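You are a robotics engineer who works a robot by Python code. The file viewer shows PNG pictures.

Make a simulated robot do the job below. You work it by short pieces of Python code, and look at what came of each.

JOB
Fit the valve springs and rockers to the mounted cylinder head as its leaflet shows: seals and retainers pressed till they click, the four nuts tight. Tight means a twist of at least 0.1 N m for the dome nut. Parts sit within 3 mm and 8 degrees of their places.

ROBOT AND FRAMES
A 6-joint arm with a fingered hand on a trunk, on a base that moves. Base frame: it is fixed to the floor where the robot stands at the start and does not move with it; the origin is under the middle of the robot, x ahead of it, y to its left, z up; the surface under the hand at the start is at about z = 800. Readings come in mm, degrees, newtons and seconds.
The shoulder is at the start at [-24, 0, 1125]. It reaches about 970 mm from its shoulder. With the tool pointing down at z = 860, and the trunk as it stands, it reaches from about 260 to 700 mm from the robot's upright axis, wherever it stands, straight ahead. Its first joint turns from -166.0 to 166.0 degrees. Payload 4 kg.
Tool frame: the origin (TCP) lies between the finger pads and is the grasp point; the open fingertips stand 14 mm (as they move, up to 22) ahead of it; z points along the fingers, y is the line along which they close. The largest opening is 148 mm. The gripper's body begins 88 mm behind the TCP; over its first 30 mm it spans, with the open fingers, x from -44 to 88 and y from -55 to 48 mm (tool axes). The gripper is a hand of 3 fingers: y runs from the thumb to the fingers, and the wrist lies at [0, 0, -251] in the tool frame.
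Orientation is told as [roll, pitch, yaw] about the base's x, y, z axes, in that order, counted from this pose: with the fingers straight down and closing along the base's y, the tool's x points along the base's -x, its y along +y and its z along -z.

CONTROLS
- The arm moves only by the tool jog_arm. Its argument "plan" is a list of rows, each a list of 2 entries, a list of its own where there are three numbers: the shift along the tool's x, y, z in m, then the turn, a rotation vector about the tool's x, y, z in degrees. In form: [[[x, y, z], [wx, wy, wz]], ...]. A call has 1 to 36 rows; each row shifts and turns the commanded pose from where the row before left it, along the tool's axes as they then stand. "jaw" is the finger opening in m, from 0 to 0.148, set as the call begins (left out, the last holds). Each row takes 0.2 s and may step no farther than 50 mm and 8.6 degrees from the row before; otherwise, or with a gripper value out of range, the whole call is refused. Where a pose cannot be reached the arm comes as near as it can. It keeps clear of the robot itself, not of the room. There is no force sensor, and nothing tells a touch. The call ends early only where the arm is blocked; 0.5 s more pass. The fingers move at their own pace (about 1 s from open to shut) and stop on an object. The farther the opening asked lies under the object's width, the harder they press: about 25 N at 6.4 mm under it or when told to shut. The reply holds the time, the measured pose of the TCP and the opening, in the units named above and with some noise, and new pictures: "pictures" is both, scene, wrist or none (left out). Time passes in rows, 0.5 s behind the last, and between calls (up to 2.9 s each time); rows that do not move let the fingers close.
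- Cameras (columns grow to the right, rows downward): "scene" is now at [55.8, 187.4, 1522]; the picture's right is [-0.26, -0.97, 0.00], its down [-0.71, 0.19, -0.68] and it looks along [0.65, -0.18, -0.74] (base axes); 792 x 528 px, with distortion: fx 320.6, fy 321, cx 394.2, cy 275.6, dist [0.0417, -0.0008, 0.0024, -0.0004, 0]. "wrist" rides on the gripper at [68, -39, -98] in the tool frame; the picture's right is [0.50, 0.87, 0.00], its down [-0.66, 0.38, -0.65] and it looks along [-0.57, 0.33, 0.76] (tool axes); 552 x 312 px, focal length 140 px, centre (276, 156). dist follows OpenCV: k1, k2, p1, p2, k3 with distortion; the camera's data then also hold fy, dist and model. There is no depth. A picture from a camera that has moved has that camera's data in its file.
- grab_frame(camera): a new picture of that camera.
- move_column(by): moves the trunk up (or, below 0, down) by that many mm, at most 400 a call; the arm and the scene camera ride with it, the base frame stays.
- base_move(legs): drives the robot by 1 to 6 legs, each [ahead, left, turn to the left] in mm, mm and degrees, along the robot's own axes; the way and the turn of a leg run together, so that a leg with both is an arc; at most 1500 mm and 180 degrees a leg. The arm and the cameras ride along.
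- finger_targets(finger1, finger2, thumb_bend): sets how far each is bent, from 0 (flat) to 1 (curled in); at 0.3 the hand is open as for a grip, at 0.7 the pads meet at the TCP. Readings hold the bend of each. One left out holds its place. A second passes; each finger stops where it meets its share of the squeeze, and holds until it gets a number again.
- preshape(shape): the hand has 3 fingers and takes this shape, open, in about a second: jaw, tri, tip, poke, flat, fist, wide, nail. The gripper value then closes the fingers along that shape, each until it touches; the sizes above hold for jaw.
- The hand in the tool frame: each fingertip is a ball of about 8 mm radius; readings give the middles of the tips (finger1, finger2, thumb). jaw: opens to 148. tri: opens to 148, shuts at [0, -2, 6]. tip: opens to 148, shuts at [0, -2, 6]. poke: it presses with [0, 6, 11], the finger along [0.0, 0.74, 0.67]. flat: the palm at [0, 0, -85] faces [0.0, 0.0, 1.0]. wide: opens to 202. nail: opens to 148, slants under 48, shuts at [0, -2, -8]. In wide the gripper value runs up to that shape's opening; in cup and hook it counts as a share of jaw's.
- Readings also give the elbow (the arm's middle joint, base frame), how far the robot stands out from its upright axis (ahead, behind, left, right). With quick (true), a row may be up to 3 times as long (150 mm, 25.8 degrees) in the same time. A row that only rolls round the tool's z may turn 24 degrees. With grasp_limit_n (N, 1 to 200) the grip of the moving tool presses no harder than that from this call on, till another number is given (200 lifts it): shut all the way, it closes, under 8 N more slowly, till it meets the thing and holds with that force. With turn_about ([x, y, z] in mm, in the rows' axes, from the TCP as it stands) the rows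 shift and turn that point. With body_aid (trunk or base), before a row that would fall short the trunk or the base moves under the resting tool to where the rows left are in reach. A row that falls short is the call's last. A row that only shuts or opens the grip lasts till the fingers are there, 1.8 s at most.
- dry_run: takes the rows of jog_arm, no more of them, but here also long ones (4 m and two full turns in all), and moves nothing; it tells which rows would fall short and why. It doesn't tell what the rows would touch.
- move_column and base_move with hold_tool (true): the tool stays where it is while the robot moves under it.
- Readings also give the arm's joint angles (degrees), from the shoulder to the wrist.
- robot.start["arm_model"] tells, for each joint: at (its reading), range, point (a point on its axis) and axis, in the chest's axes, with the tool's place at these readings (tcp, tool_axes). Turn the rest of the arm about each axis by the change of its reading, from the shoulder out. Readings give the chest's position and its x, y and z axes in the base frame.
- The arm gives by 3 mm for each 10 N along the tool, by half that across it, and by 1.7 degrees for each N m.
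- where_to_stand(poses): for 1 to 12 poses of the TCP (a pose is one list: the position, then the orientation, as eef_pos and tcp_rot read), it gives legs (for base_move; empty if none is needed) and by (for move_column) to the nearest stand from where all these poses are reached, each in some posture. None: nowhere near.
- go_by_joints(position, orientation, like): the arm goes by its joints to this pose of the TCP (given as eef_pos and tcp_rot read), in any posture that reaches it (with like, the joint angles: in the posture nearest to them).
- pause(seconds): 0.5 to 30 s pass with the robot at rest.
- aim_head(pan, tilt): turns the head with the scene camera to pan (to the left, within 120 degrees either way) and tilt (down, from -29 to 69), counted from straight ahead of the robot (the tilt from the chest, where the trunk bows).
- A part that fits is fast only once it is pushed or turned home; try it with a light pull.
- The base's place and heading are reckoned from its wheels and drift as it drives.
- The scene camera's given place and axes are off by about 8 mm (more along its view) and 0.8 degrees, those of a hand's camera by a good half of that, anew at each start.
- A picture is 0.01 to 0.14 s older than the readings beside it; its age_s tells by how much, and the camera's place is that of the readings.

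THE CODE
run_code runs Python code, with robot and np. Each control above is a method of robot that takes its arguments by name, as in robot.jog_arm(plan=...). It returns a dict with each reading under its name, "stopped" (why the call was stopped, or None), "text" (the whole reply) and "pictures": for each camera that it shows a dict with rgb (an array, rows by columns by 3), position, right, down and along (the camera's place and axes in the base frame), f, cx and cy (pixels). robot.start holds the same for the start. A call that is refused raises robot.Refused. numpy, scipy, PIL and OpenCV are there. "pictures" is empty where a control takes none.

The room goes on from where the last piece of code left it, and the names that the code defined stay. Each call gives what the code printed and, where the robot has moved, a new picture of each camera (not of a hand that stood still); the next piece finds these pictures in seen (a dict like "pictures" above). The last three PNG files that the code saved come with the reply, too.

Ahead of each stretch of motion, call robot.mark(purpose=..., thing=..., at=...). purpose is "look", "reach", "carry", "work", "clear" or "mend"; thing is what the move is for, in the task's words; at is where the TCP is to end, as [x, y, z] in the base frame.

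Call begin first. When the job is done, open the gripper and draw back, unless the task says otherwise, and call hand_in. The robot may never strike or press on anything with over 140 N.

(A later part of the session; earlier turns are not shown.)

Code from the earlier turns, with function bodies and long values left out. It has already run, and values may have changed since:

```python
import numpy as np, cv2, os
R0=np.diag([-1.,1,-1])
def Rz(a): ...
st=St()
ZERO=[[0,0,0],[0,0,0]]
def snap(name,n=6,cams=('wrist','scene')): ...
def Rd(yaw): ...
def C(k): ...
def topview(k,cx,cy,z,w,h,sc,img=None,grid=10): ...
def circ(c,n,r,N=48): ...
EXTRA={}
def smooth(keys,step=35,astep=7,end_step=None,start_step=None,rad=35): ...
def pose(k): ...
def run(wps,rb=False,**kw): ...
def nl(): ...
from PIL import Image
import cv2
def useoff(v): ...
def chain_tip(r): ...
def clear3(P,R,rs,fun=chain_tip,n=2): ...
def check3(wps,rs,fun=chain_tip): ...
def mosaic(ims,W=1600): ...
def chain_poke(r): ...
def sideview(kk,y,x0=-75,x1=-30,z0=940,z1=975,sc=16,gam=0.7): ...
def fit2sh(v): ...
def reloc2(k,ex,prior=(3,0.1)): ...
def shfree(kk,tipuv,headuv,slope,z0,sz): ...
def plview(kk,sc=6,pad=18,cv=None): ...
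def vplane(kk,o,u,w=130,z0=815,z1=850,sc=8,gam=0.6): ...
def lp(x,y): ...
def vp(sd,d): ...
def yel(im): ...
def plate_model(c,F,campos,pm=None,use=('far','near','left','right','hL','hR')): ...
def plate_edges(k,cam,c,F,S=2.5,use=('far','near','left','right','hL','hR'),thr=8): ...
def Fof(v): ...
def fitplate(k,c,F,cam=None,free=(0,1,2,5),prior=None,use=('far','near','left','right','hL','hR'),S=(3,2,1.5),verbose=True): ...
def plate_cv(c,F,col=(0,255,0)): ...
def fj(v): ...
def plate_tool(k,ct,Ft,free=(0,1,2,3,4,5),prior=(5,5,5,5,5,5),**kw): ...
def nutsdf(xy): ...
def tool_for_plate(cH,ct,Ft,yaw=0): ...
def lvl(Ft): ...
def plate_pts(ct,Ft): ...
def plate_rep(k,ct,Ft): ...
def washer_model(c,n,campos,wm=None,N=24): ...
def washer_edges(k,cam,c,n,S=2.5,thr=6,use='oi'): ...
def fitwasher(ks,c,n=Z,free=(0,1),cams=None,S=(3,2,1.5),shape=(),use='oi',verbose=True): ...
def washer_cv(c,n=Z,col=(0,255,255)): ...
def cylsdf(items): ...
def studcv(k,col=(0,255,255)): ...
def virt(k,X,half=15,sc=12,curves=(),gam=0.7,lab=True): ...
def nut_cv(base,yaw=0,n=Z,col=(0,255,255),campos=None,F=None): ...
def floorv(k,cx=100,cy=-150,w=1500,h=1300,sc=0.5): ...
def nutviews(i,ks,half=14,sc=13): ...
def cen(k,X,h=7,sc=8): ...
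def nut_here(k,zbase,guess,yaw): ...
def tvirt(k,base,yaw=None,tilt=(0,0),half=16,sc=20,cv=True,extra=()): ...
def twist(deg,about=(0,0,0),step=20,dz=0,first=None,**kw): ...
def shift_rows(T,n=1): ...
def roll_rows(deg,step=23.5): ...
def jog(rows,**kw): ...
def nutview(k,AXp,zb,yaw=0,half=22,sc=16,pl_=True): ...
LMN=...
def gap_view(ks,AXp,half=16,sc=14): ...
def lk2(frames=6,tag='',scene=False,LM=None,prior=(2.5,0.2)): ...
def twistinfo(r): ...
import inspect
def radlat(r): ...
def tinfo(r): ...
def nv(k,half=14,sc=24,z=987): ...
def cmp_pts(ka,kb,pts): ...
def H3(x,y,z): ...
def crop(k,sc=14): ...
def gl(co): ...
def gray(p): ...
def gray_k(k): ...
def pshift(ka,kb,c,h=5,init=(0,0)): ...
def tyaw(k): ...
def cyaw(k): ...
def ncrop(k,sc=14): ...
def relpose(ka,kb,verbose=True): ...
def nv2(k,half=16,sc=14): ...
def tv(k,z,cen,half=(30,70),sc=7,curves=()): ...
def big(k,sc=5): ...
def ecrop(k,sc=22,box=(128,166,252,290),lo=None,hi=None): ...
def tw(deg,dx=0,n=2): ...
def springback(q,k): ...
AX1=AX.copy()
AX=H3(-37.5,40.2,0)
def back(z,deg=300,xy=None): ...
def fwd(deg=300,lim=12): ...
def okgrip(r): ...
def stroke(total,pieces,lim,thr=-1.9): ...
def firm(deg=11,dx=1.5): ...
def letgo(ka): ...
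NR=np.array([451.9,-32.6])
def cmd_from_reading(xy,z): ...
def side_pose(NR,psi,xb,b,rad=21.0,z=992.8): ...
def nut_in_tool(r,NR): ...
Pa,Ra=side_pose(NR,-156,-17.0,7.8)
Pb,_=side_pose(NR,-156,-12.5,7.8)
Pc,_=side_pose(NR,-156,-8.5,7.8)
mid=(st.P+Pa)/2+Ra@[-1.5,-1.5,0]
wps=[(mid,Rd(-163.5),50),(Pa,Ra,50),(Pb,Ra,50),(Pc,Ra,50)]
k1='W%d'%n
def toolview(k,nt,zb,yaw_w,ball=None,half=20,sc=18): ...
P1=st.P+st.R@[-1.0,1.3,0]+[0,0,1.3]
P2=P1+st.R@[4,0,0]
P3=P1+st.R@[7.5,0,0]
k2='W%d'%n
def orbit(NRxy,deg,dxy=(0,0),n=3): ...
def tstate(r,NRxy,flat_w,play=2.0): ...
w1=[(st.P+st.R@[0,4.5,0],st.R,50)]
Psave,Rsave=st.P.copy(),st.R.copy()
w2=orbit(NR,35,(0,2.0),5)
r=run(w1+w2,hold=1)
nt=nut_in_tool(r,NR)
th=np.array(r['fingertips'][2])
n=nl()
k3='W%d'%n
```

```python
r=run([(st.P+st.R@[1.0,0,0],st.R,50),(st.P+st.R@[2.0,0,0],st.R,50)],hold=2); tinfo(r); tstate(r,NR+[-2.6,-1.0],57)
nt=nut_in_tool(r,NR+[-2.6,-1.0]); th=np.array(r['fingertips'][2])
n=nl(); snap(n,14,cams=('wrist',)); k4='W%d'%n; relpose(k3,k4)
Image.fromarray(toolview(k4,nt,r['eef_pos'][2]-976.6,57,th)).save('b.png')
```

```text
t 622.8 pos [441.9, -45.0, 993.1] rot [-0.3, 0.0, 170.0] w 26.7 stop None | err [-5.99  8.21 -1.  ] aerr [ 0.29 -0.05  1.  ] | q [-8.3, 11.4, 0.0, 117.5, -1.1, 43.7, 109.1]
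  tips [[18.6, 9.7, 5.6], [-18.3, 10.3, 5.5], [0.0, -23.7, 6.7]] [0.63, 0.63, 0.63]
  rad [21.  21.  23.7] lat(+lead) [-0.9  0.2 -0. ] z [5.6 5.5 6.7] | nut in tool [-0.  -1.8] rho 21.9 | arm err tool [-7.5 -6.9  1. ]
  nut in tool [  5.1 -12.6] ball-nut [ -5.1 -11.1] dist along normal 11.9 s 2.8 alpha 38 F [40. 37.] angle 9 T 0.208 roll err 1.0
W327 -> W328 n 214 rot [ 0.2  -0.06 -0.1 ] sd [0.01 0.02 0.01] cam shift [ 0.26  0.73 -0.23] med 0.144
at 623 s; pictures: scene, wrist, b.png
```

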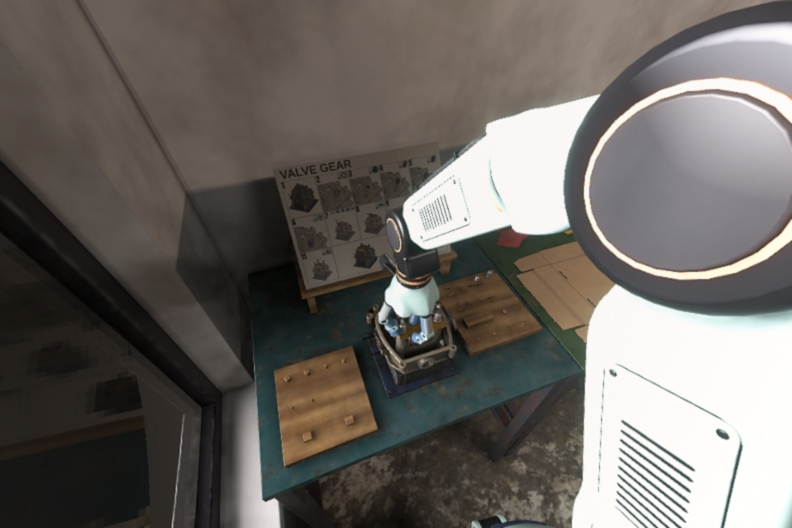

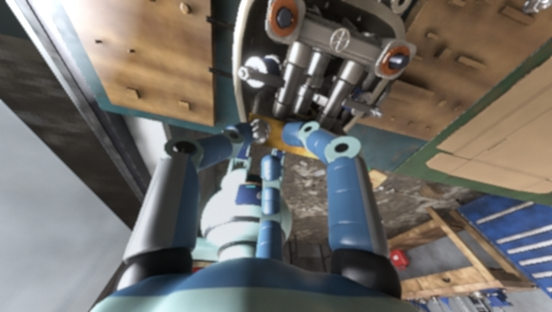

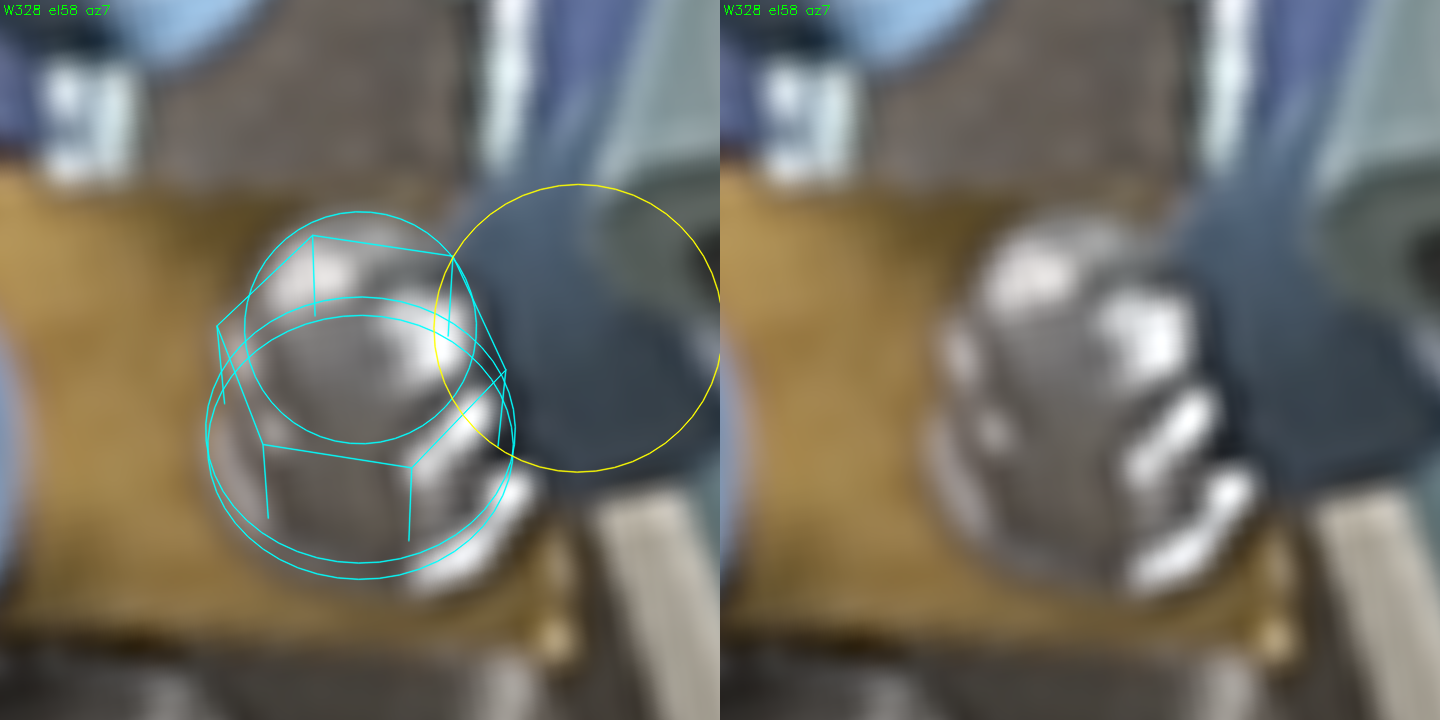

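```python
AX2=AX.copy(); AX=AX1.copy()
robot.mark(purpose='clear',thing='dome nut 2',at=[float(x) for x in st.P+st.R@[-9,-16,0]+[0,0,20]])
Pb=st.P+st.R@[-9,-17,0]
print('nut in tool after backing off (cmd)',(st.R.T@(np.r_[NR,0]-Pb))[:2].round(1))
r=run([(st.P+st.R@[-4,-6,0],st.R,50),(st.P+st.R@[-7.5,-12,0],st.R,50),(Pb,st.R,50)],hold=1); tinfo(r)
n=nl(); snap(n,14,cams=('wrist',)); k5='W%d'%n
print(tyaw(k4),tyaw(k5))
Image.fromarray(np.hstack([ecrop(k5,19,lo=10,hi=200),big(k5,4)[:722,:722] if False else ecrop(k4,19,box=(112,150,240,278),lo=10,hi=200)])).save('b.png')
# nut 1's axis in the readings, from the grips on it
est=[]
for P_,R_,r_ in st.log:
    if 513<=r_['time_s']<=557 and r_['grip_width']<14:
        t=np.array(r_['fingertips'])[:,:2]; A=2*(t[1:]-t[0]); cc=np.linalg.solve(A,(t[1:]**2).sum(1)-(t[0]**2).sum())
        if np.linalg.norm(cc)<3: est.append(np.r_[r_['tcp_rot'][2],np.array(r_['eef_pos'][:2])+(R_@np.r_[cc,0])[:2]])
est=np.array(est); print(est.round(1)); print(est[:,1:].mean(0))
```

```text
nut in tool after backing off (cmd) [ 9. -4.]
t 624.1 pos [439.5, -33.1, 993.7] rot [-0.2, 0.1, 169.2] w 24.6 stop None | err [-2.8   1.71 -0.4 ] aerr [ 0.18 -0.14  0.2 ] | q [-10.4, 11.1, 0.0, 117.6, -1.8, 43.6, 112.4]
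  tips [[18.6, 9.7, 5.6], [-18.3, 10.3, 5.5], [-0.4, -8.3, -0.7]] [0.63, 0.63, 0.66]
  rad [21.  21.   8.3] lat(+lead) [-0.9  0.2 -0.4] z [ 5.6  5.5 -0.7] | nut in tool [ 0.2 10.1] rho 18.5 | arm err tool [-3.1 -1.1  0.4]
169.99137207363336 169.3043520167549
[[ -89.9  458.4 -112.2]
 [-129.7  458.1 -112.4]
 [ 169.8  459.2 -112.2]
 [ 107.7  458.6 -111.7]
 [ -53.7  457.2 -111.4]
 [ -68.7  457.4 -110.6]
 [ -83.9  457.  -111.2]
 [ -36.6  457.  -111.8]
 [-109.5  457.2 -112.4]
 [ 177.6  456.8 -112.8]
 [  12.3  456.7 -112.5]
 [ -33.3  456.9 -112.2]
 [ -78.3  457.2 -111. ]
 [-122.9  457.8 -111.2]
 [-168.1  456.8 -110.9]
 [ 147.   458.3 -111.3]
 [ 127.3  457.9 -111.5]
 [ 106.5  457.3 -112.2]
 [-147.   458.7 -111. ]
 [-169.   456.4 -111.7]
 [-169.6  456.  -110.5]
 [-177.5  455.8 -110.3]]
[ 457.4 -111.6]
at 624 s; pictures: scene, wrist, b.png
```

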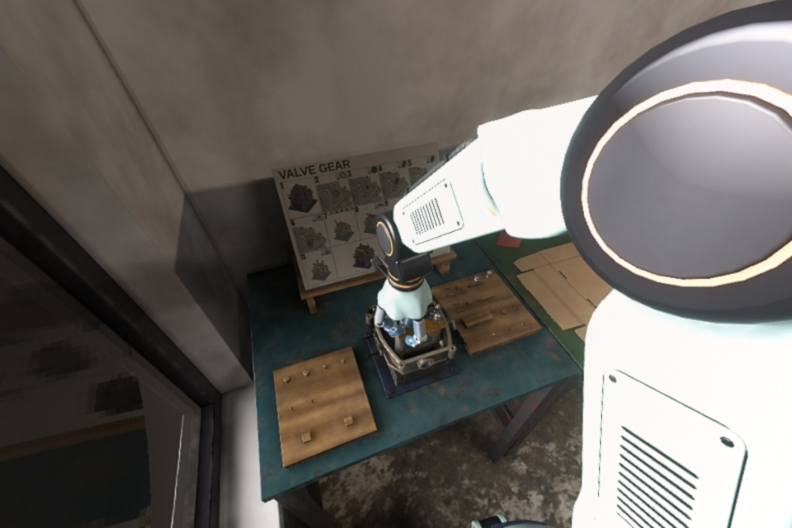

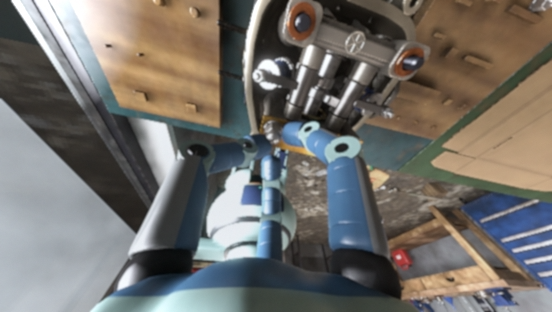

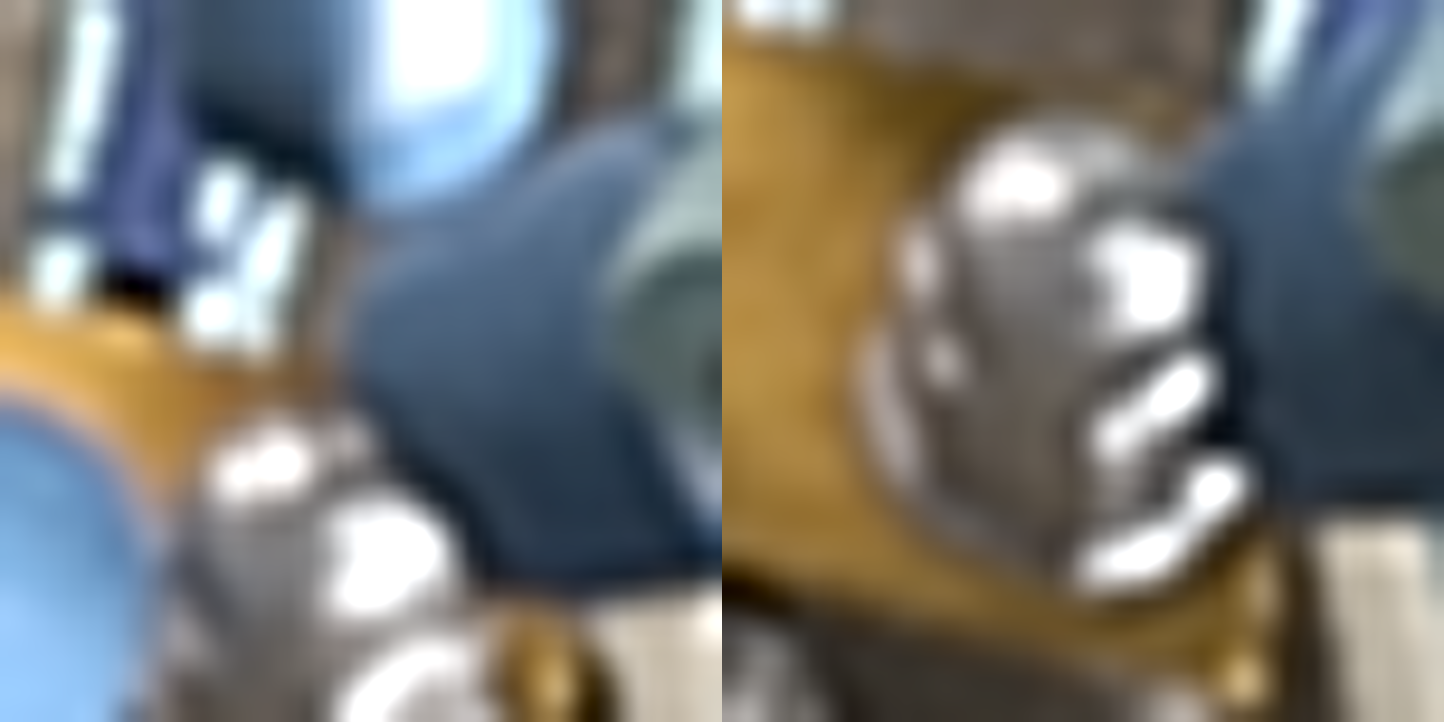

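```python
r=jog([ZERO,ZERO],jaw=0.030,grasp_limit_n=25); tinfo(r)
k=lk2(10,LM=LMN)
Image.fromarray(big(k)).save('b.png')
```

```text
t 624.8 pos [441.8, -34.0, 994.0] rot [-0.1, 0.1, 169.1] w 29.6 stop None | err [-0.5   0.81 -0.1 ] aerr [ 0.08 -0.12  0.1 ] | q [-10.3, 11.2, 0.0, 117.6, -2.0, 43.5, 112.6]
  tips [[18.4, 11.8, 6.5], [-19.8, 10.5, 6.0], [-0.3, -23.0, 6.9]] [0.62, 0.62, 0.62]
  rad [21.8 22.4 23. ] lat(+lead) [ 1.   0.8 -0.3] z [6.5 6.  6.9] | nut in tool [-0.3 -0.6] rho 22.4 | arm err tool [-0.6 -0.7  0.1]
  loc W330 [ 0.2  -0.1   0.17 -0.01 -0.    0.01] n {'table': 4} med 0.32 sd [1.5  2.09 1.91]
  true [442.95 -33.02 993.53] true-cmd [ 0.65  1.78 -0.57] raw [1.95 0.78 2.13]
  TCP H [-45.65  39.63 993.53]
at 625 s; pictures: scene, wrist, b.png
```

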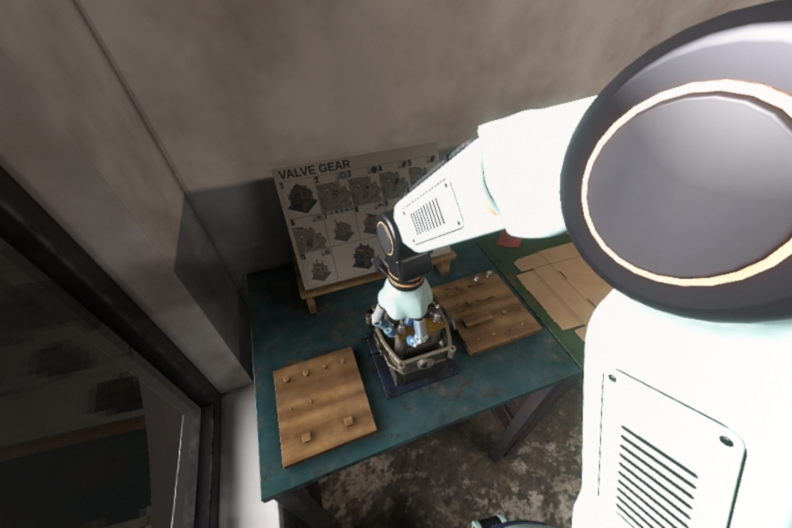

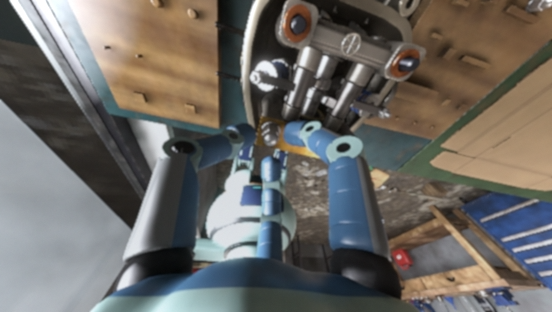

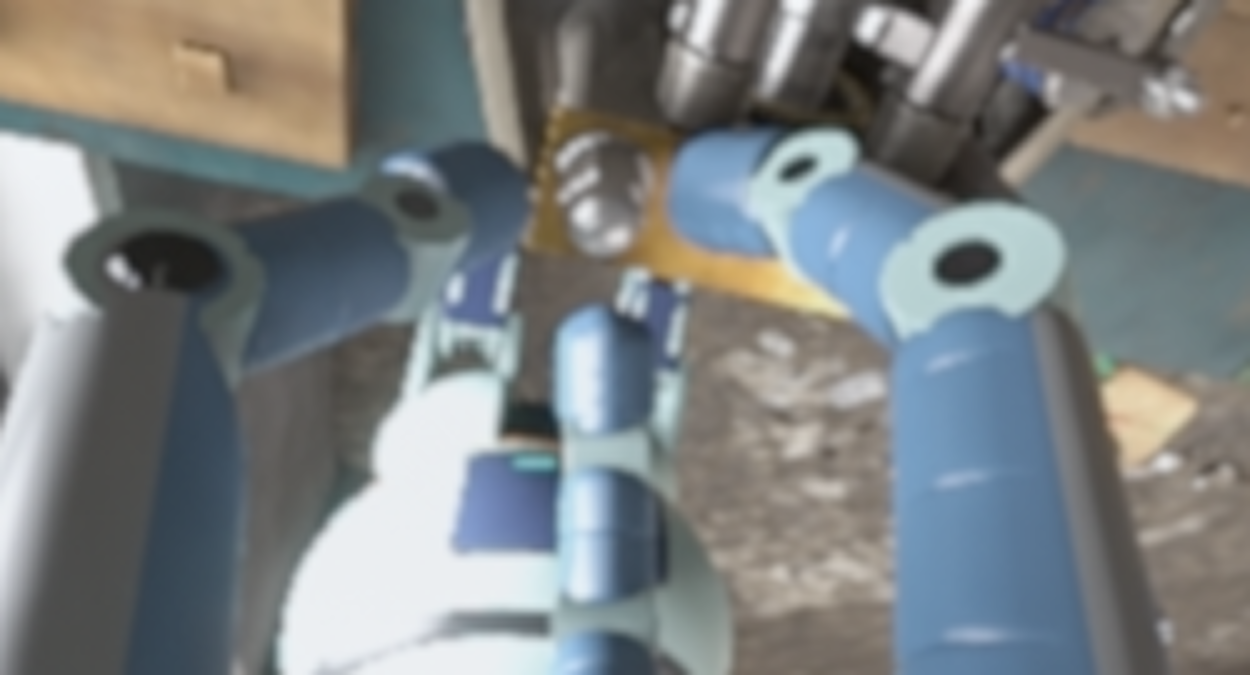

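```python
AX=AX2.copy()
def centre_on(NRxy,psi,z,nx=1.3,ny=0.0):
    R=Rd(psi); return np.r_[NRxy,z]-R@[nx,ny,0],R
Pc,Rc=centre_on(NR+[-0.7,-0.2],-163,992.9)
robot.mark(purpose='work',thing='dome nut 2',at=[float(x) for x in Pc])
wps=smooth([(Pc,Rc)],6,7.5)
r=run(wps,hold=1); tinfo(r)
st.lead=0.0
r=jog([ZERO,ZERO]+tw(6,4.0,3)+[ZERO],jaw=0.0,grasp_limit_n=25); tinfo(r)
n=nl(); snap(n,12,cams=('wrist',)); ka='W%d'%n
r=jog(tw(0.01,3.5,3)+[ZERO]); tinfo(r)
n=nl(); snap(n,12,cams=('wrist',)); kb='W%d'%n
Image.fromarray(np.hstack([ncrop(ka),ncrop(kb)])).save('b.png')
```

```text
t 626.2 pos [449.1, -32.5, 991.3] rot [-0.1, 0.0, -163.0] w 29.2 stop None | err [-0.86  0.68 -1.6 ] aerr [ 0.1   0.03 -0.  ] | q [-10.4, 12.4, 0.0, 116.2, -2.0, 43.8, 84.8]
  tips [[18.4, 11.8, 6.5], [-19.8, 10.5, 6.0], [-0.3, -23.0, 6.9]] [0.62, 0.62, 0.62]
  rad [21.8 22.4 23. ] lat(+lead) [ 1.   0.8 -0.3] z [6.5 6.  6.9] | nut in tool [-0.3 -0.6] rho 22.4 | arm err tool [-0.6 -0.9  1.6]
t 628.2 pos [449.2, -31.3, 991.8] rot [0.0, -0.3, -168.6] w 8.4 stop None | err [-4.68  1.12 -1.1 ] aerr [-0.06  0.29  0.4 ] | q [-10.4, 12.9, 0.0, 115.5, -2.0, 44.5, 90.4]
  tips [[12.9, 5.6, 4.1], [-9.4, 6.8, 4.4], [-0.6, -11.1, 6.2]] [0.67, 0.69, 0.68]
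  rad [14.  11.5 11.1] lat(+lead) [-1.6 -1.2 -0.6] z [4.1 4.4 6.2] | nut in tool [1.5 1. ] rho 12.3 | arm err tool [-4.4 -2.   1.1]
t 629.5 pos [451.1, -31.1, 990.8] rot [0.0, -0.5, -168.5] w 8.5 stop None | err [-6.22  0.65 -2.1 ] aerr [-0.1   0.49  0.51] | q [-10.5, 13.2, 0.0, 115.0, -1.9, 44.8, 90.3]
  tips [[12.4, 7.8, 5.5], [-9.8, 6.2, 4.7], [-0.6, -11.1, 6.2]] [0.68, 0.69, 0.68]
  rad [14.6 11.6 11.1] lat(+lead) [ 0.6 -0.5 -0.6] z [5.5 4.7 6.2] | nut in tool [1.7 1.2] rho 12.5 | arm err tool [-6.  -1.8  2.1]
at 629 s; pictures: scene, wrist, b.png
```

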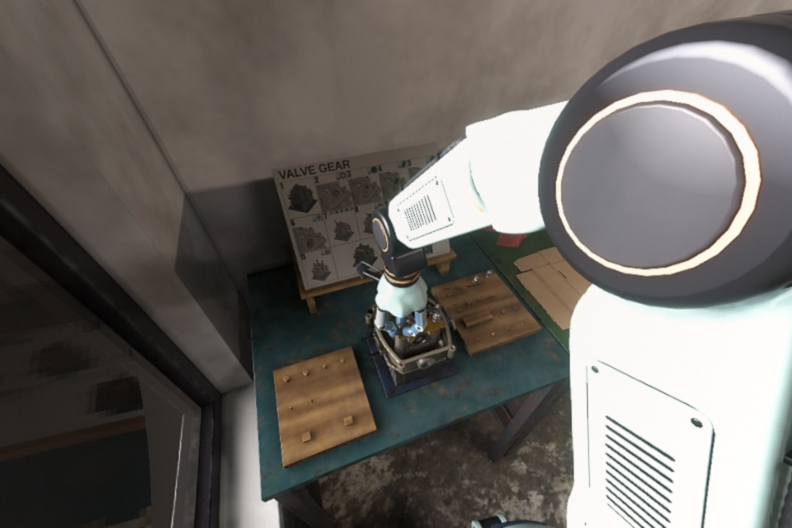

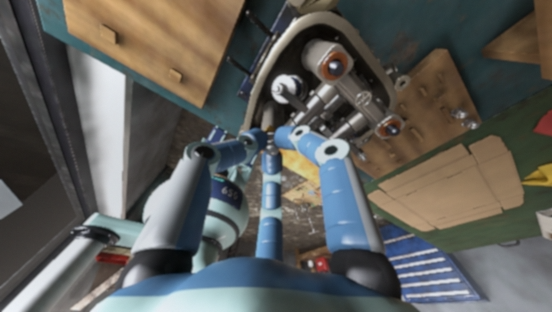

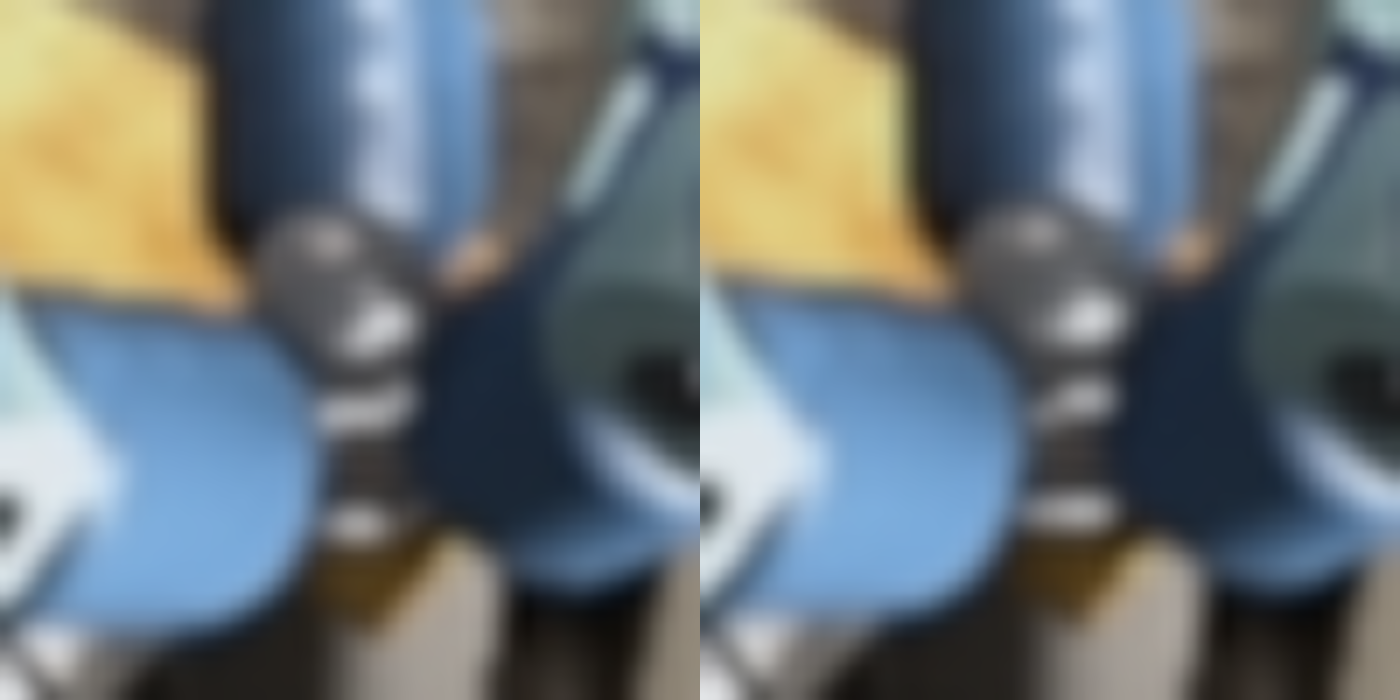

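```python
r=jog(tw(0.01,1.5,1)+[ZERO]); tinfo(r)
# let go: take the lean back first, then open and rise
robot.mark(purpose='clear',thing='dome nut 2',at=[float(x) for x in np.r_[NR,1014]])
r=jog(tw(0.01,-7.5,2)); st.lead=0.0
NR2=NR.copy(); NR=np.array([456.9,-111.2]); AX=AX1.copy()
Pc,Rc=centre_on(NR,-170,992.9)
P0=st.P.copy()
wps=[(P0,st.R,50)]*0+smooth([(np.r_[P0[:2],1018],st.R),(np.r_[Pc[:2],1018],Rc),(Pc,Rc)],24,7.5,end_step=5,start_step=9,rad=12)
print([(w[0]).round(0).tolist() for w in wps])
robot.mark(purpose='reach',thing='dome nut 1',at=[float(x) for x in Pc])
r=run(wps,pre=2,hold=1,jaw=0.028); tinfo(r)
k=lk2(14,LM=LMN)
Image.fromarray(np.hstack([ecrop(k,19),toolview(k,nut_in_tool(r,NR),r['eef_pos'][2]-976.6,50,None,19,19)[:,:722]])).save('b.png')
```

```text
t 630.2 pos [451.7, -31.8, 990.6] rot [0.0, -0.6, -168.5] w 8.5 stop None | err [-7.09 -0.33 -2.3 ] aerr [-0.12  0.59  0.52] | q [-10.5, 13.4, 0.0, 114.7, -2.0, 45.1, 90.4]
  tips [[10.0, 7.7, 5.1], [-11.7, 5.4, 6.0], [-0.6, -11.1, 6.2]] [0.68, 0.68, 0.68]
  rad [12.5 12.8 11.1] lat(+lead) [ 1.7  1.2 -0.6] z [5.1 6.  6.2] | nut in tool [-0.3  1.1] rho 12.2 | arm err tool [-7.  -1.   2.3]
t 630.9 pos [449.5, -31.6, 991.5] rot [0.0, -0.1, -168.5] w 8.5 stop None | err [-1.93  1.29 -1.4 ] aerr [-0.02  0.1   0.53] | q [-10.4, 12.7, 0.0, 115.8, -1.9, 44.2, 90.3]
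  tips [[10.2, 6.6, 5.0], [-9.9, 6.6, 4.0], [-0.6, -11.1, 6.2]] [0.68, 0.69, 0.68]
[[451.0, -33.0, 1003.0], [452.0, -39.0, 1017.0], [453.0, -61.0, 1018.0], [454.0, -82.0, 1018.0], [455.0, -103.0, 1018.0], [456.0, -111.0, 1008.0], [456.0, -111.0, 999.0], [456.0, -111.0, 993.0]]
t 633.9 pos [453.6, -110.1, 992.4] rot [-0.1, 0.1, -169.8] w 28.8 stop None | err [-2.02  1.33 -0.5 ] aerr [ 0.12 -0.08  0.2 ] | q [0.7, 12.0, 0.0, 116.3, 0.3, 44.0, 79.0]
  tips [[19.0, 10.6, 6.1], [-19.0, 11.6, 6.5], [0.4, -22.0, 5.9]] [0.62, 0.63, 0.62]
  rad [21.8 22.3 22. ] lat(+lead) [-0.3 -0.5  0.4] z [6.1 6.5 5.9] | nut in tool [-0.3  0. ] rho 22.0 | arm err tool [-1.8 -1.7  0.5]
  loc W333 [-0.57  0.31 -0.66  0.06  0.04 -0.05] n {'table': 4} med 0.29 sd [1.71 1.95 1.87]
  true [ 453.45 -107.96  993.23] true-cmd [-2.17  3.47  0.33] raw [-0.87  2.47  3.03]
  TCP H [-41.49 -35.92 993.23]
at 634 s; pictures: scene, wrist, b.png
```

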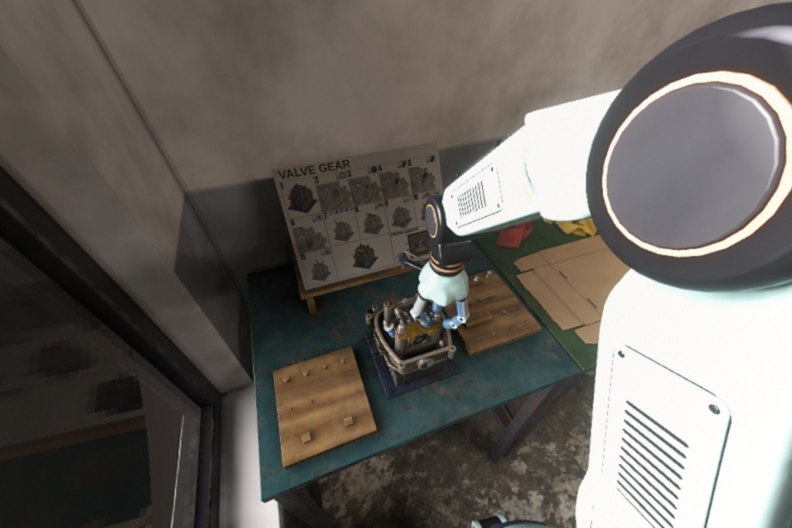

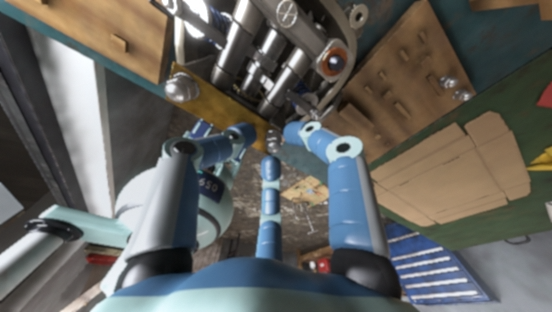

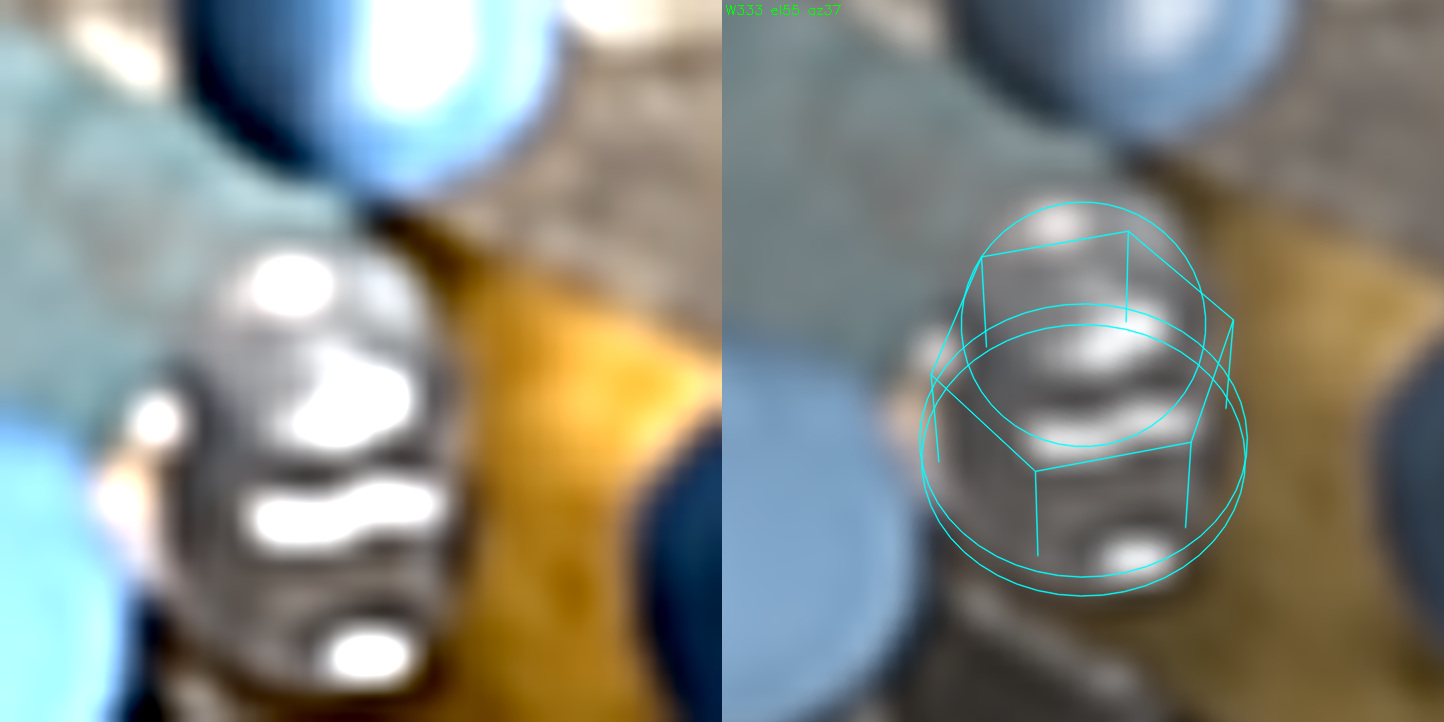

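```python
def firm2(pre=(0,0),lean=(4.0,3.5),deg=6):
    if np.any(pre): r=jog(shift_rows(st.P+st.R@np.r_[pre,0]))
    st.lead=0.0
    r=jog([ZERO,ZERO]+tw(deg,lean[0],3)+tw(0.01,lean[1],3)+[ZERO],jaw=0.0,grasp_limit_n=25); tinfo(r)
    n=nl(); snap(n,12,cams=('wrist',)); return r,'W%d'%n
robot.mark(purpose='work',thing='dome nut 1',at=[float(x) for x in st.P])
r,ka=firm2((1.5,1.3),(3.5,3.0))
Image.fromarray(np.hstack([ncrop(k),ncrop(ka)])).save('b.png')
```

```text
t 634.4 pos [455.3, -111.8, 992.6] rot [-0.1, 0.1, -169.8] w 28.8 stop None | err [-2.02  0.65 -0.3 ] aerr [ 0.12 -0.08  0.2 ] | q [0.9, 12.2, 0.0, 116.0, 0.4, 44.1, 78.8]
  tips [[19.0, 10.6, 6.1], [-19.0, 11.6, 6.5], [0.4, -22.0, 5.9]] [0.62, 0.63, 0.62]
t 637.0 pos [457.5, -110.5, 992.2] rot [0.2, 0.0, -175.6] w 11.4 stop None | err [-6.31  1.49 -0.7 ] aerr [-0.2  -0.01  0.41] | q [0.6, 12.9, 0.0, 115.2, 0.0, 44.5, 85.0]
  tips [[11.0, 5.0, 5.1], [-8.9, 7.0, 4.8], [0.6, -12.4, 5.4]] [0.68, 0.69, 0.67]
  rad [12.  11.2 12.4] lat(+lead) [-1.2 -1.6  0.6] z [5.1 4.8 5.4] | nut in tool [ 0.4 -0.5] rho 11.9 | arm err tool [-6.2 -1.9  0.7]
at 637 s; pictures: scene, wrist, b.png
```

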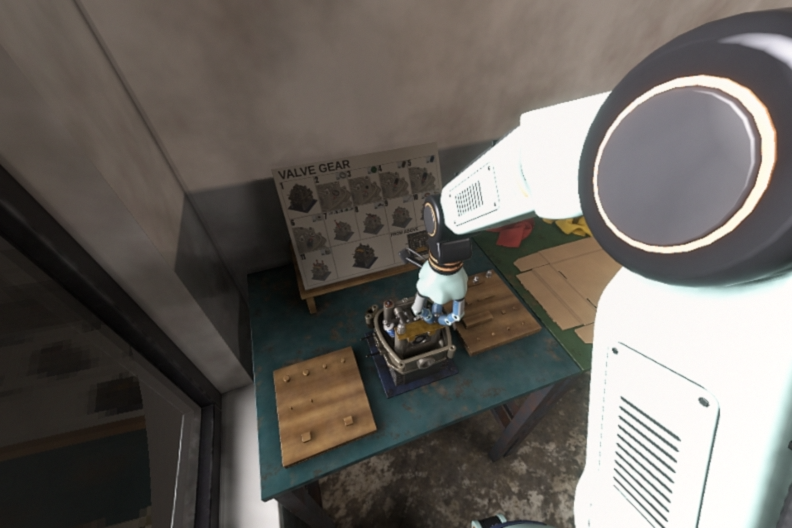

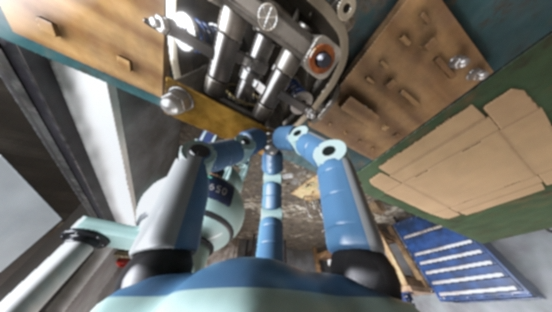

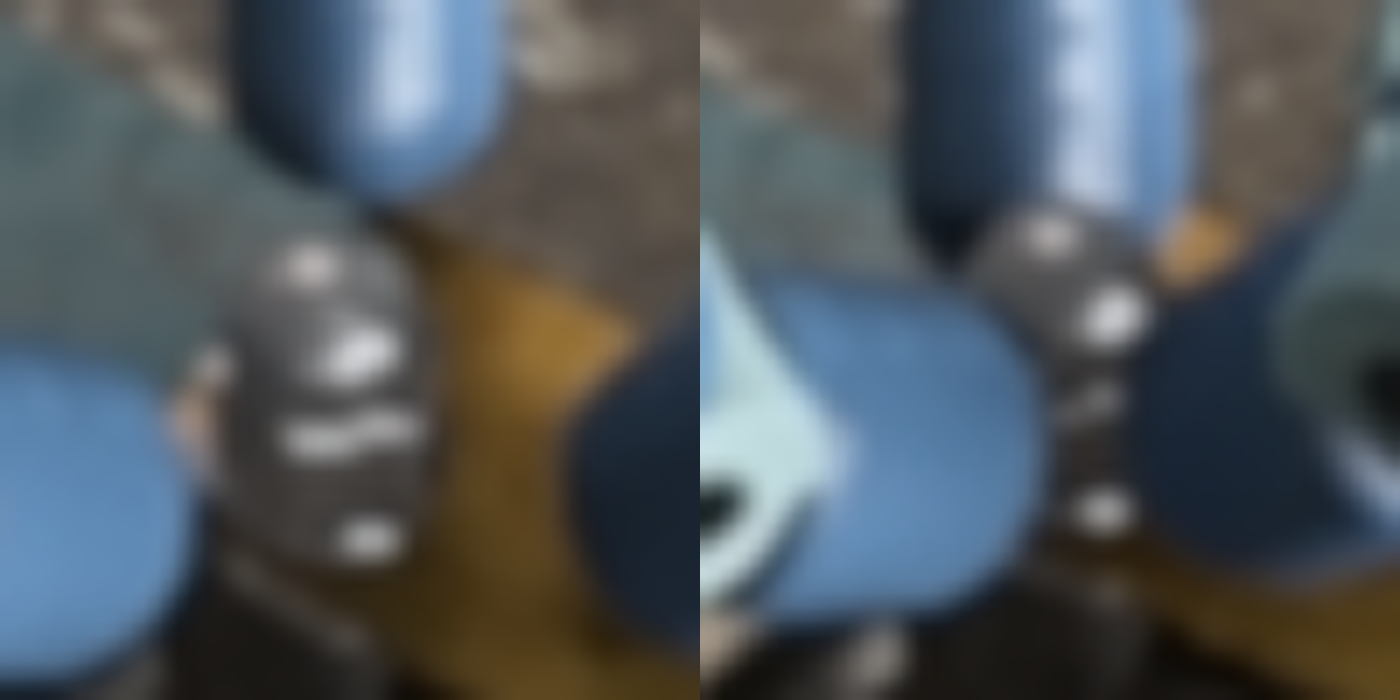

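```python
def tray_cv():
    return []
ims=[]
for kk in ['W257','W259','W255','W256','W309','W312']:
    a=topview(kk,655,-350,825.7,100,70,7); cv2.putText(a,kk,(600,480),0,0.6,(0,255,0),1); ims.append(a)
Image.fromarray(mosaic(ims,1400)).save('a.png')
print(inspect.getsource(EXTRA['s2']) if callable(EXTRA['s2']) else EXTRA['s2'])
```

```text
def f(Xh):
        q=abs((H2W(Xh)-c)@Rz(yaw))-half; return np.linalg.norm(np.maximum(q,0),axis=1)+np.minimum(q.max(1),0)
at 637 s; pictures: a.png
```

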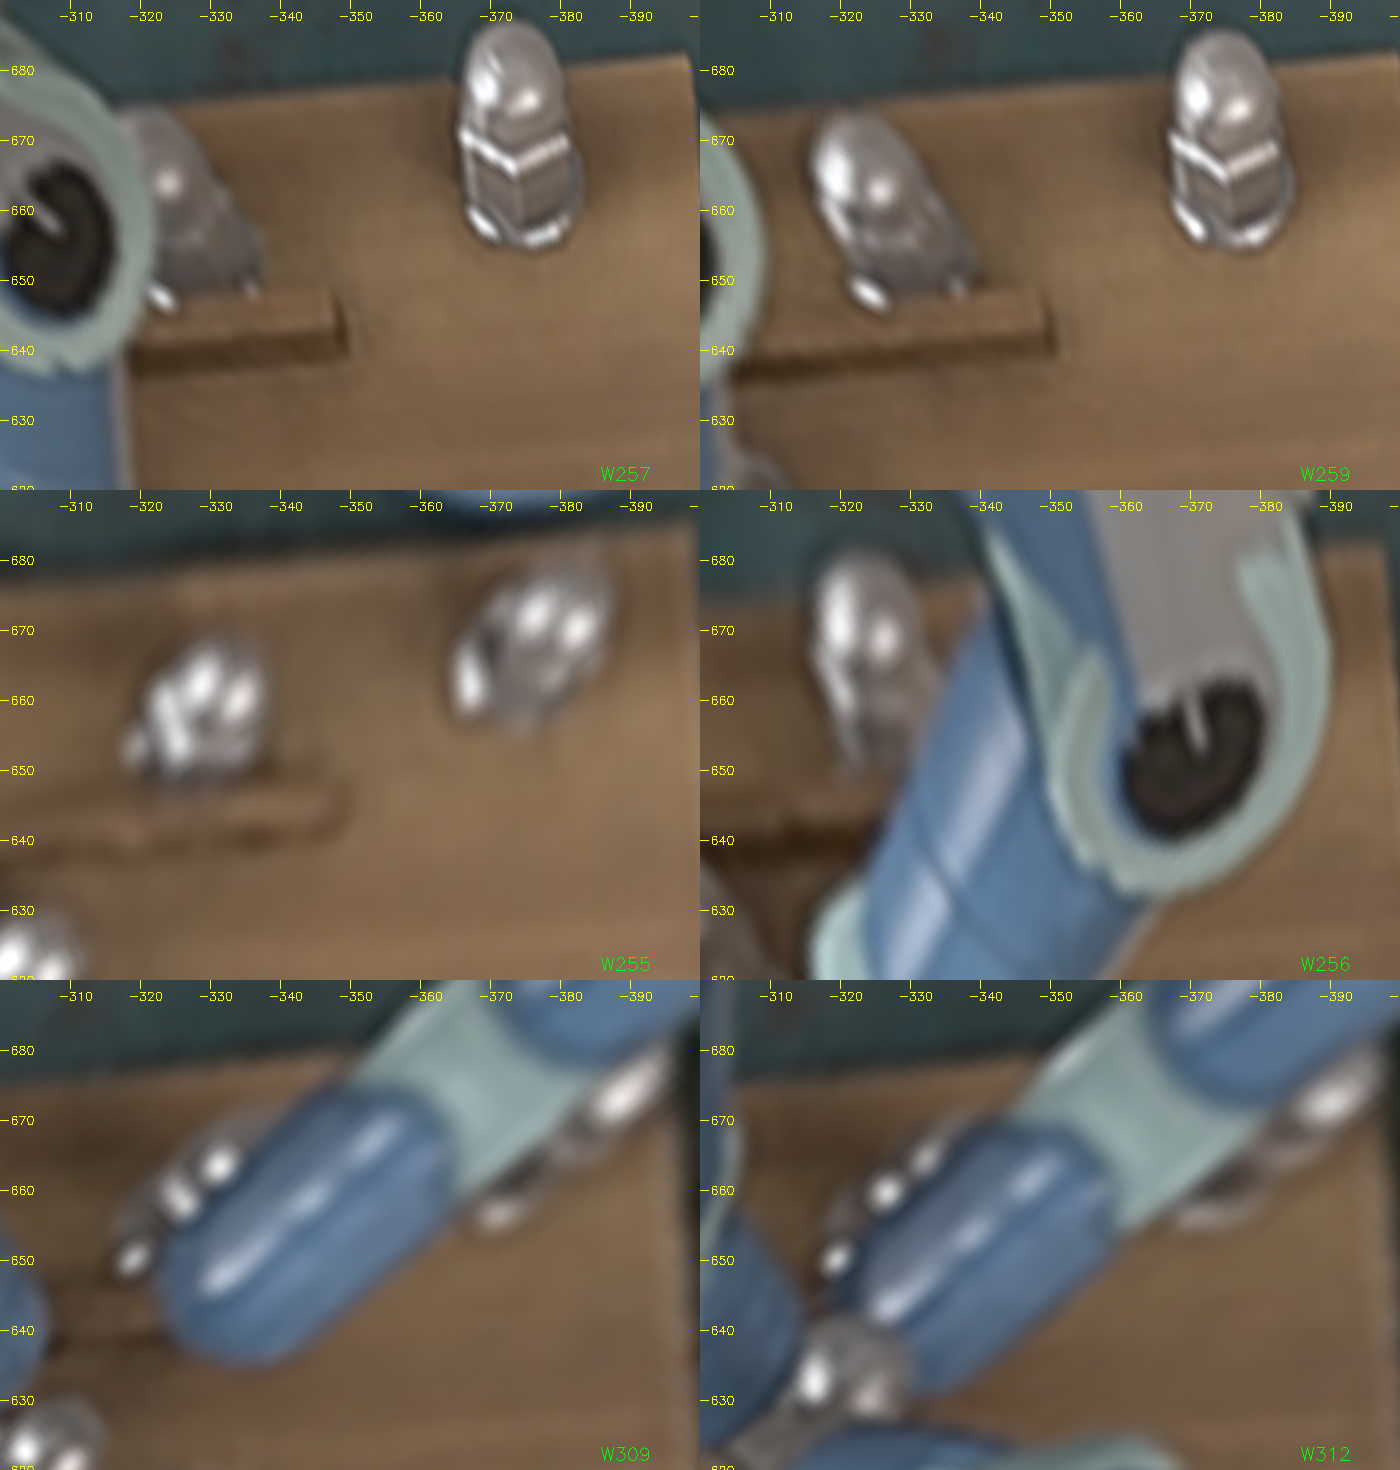

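```python
robot.mark(purpose='clear',thing='dome nut 1',at=[457,-111,1020])
r=jog(tw(0.01,-5.5,2)); st.lead=0.0
useoff([1.2,0.3,2.4])
R3=Rd(-25); T=np.array([656.5,-330.5,859.])
P0=st.P.copy()
keys=[(P0+[0,0,30],st.R),(P0+[40,-75,38],None),(np.array([620,-300,945.]),None),(T+[0,0,18],R3),(T,R3)]
wps=smooth(keys,36,8.4,end_step=7,start_step=9,rad=60); print([(w[0]-P0).round(1).tolist() for w in wps[:4]])
check3(wps[2:],(20,)*3); print(clear3(np.array([656.5,-331,839]),R3,(19,)*3,chain_tip,5))
robot.mark(purpose='reach',thing='dome nut 3',at=[656.5,-331,839])
r=run(wps,jaw=0.022,pre=2,hold=1)
k=lk2(14,'above n3'); P,R=pose(k)
Image.fromarray(nut_here(k,821.2,P[:2],5)).save('a.png')
Image.fromarray(topview(k,655,-350,825.7,100,70,12)).save('b.png')
```

```text
t 637.7 pos [456.0, -112.6, 991.3] rot [0.0, 0.3, -175.4] w 11.3 stop None | err [-2.32 -0.22 -1.6 ] aerr [ 0.02 -0.3   0.62] | q [0.7, 12.4, 0.0, 115.9, 0.1, 43.9, 84.9]
  tips [[11.0, 5.0, 5.1], [-8.9, 7.0, 4.8], [0.6, -12.4, 5.4]] [0.68, 0.69, 0.67]
[[0.0, 0.0, 11.5], [2.4, -4.5, 27.8], [10.2, -19.1, 32.0], [19.3, -36.1, 33.9]]
rows 20 min clear (8.7, 'n3', 'f2l2') at row 19
[(-0.5, 's2', 'f0l2'), (2.0, 'n3', 'f2l2'), (4.0, 'traybox', 'f0l2'), (13.2, 'n4', 'f2l2'), (35.9, 'stand', 'f1l0')]
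t 643.5 pos [656.2, -331.0, 860.4] rot [0.1, 0.0, -24.9] w 20.9 stop None | err [-0.3 -0.5  1.4] aerr [ 0.09 -0.04  0.1 ] | q [19.7, 57.4, 0.0, 55.9, 3.1, 59.6, -86.3]
  tips [[16.2, 9.1, 6.4], [-15.7, 9.0, 5.4], [0.6, -19.0, 6.2]] [0.64, 0.64, 0.64]
  loc W335 [ 0.6   1.04  0.25 -0.13 -0.17 -0.06] n {'table': 1, 'leaf': 2} med 0.18 sd [1.17 0.94 0.74]
  true [ 658.09 -330.34  860.2 ] raw [2.79 0.46 3.6 ]
  TCP H [ 143.72 -274.72  860.2 ] above n3
at 644 s; pictures: scene, wrist, a.png, b.png
```

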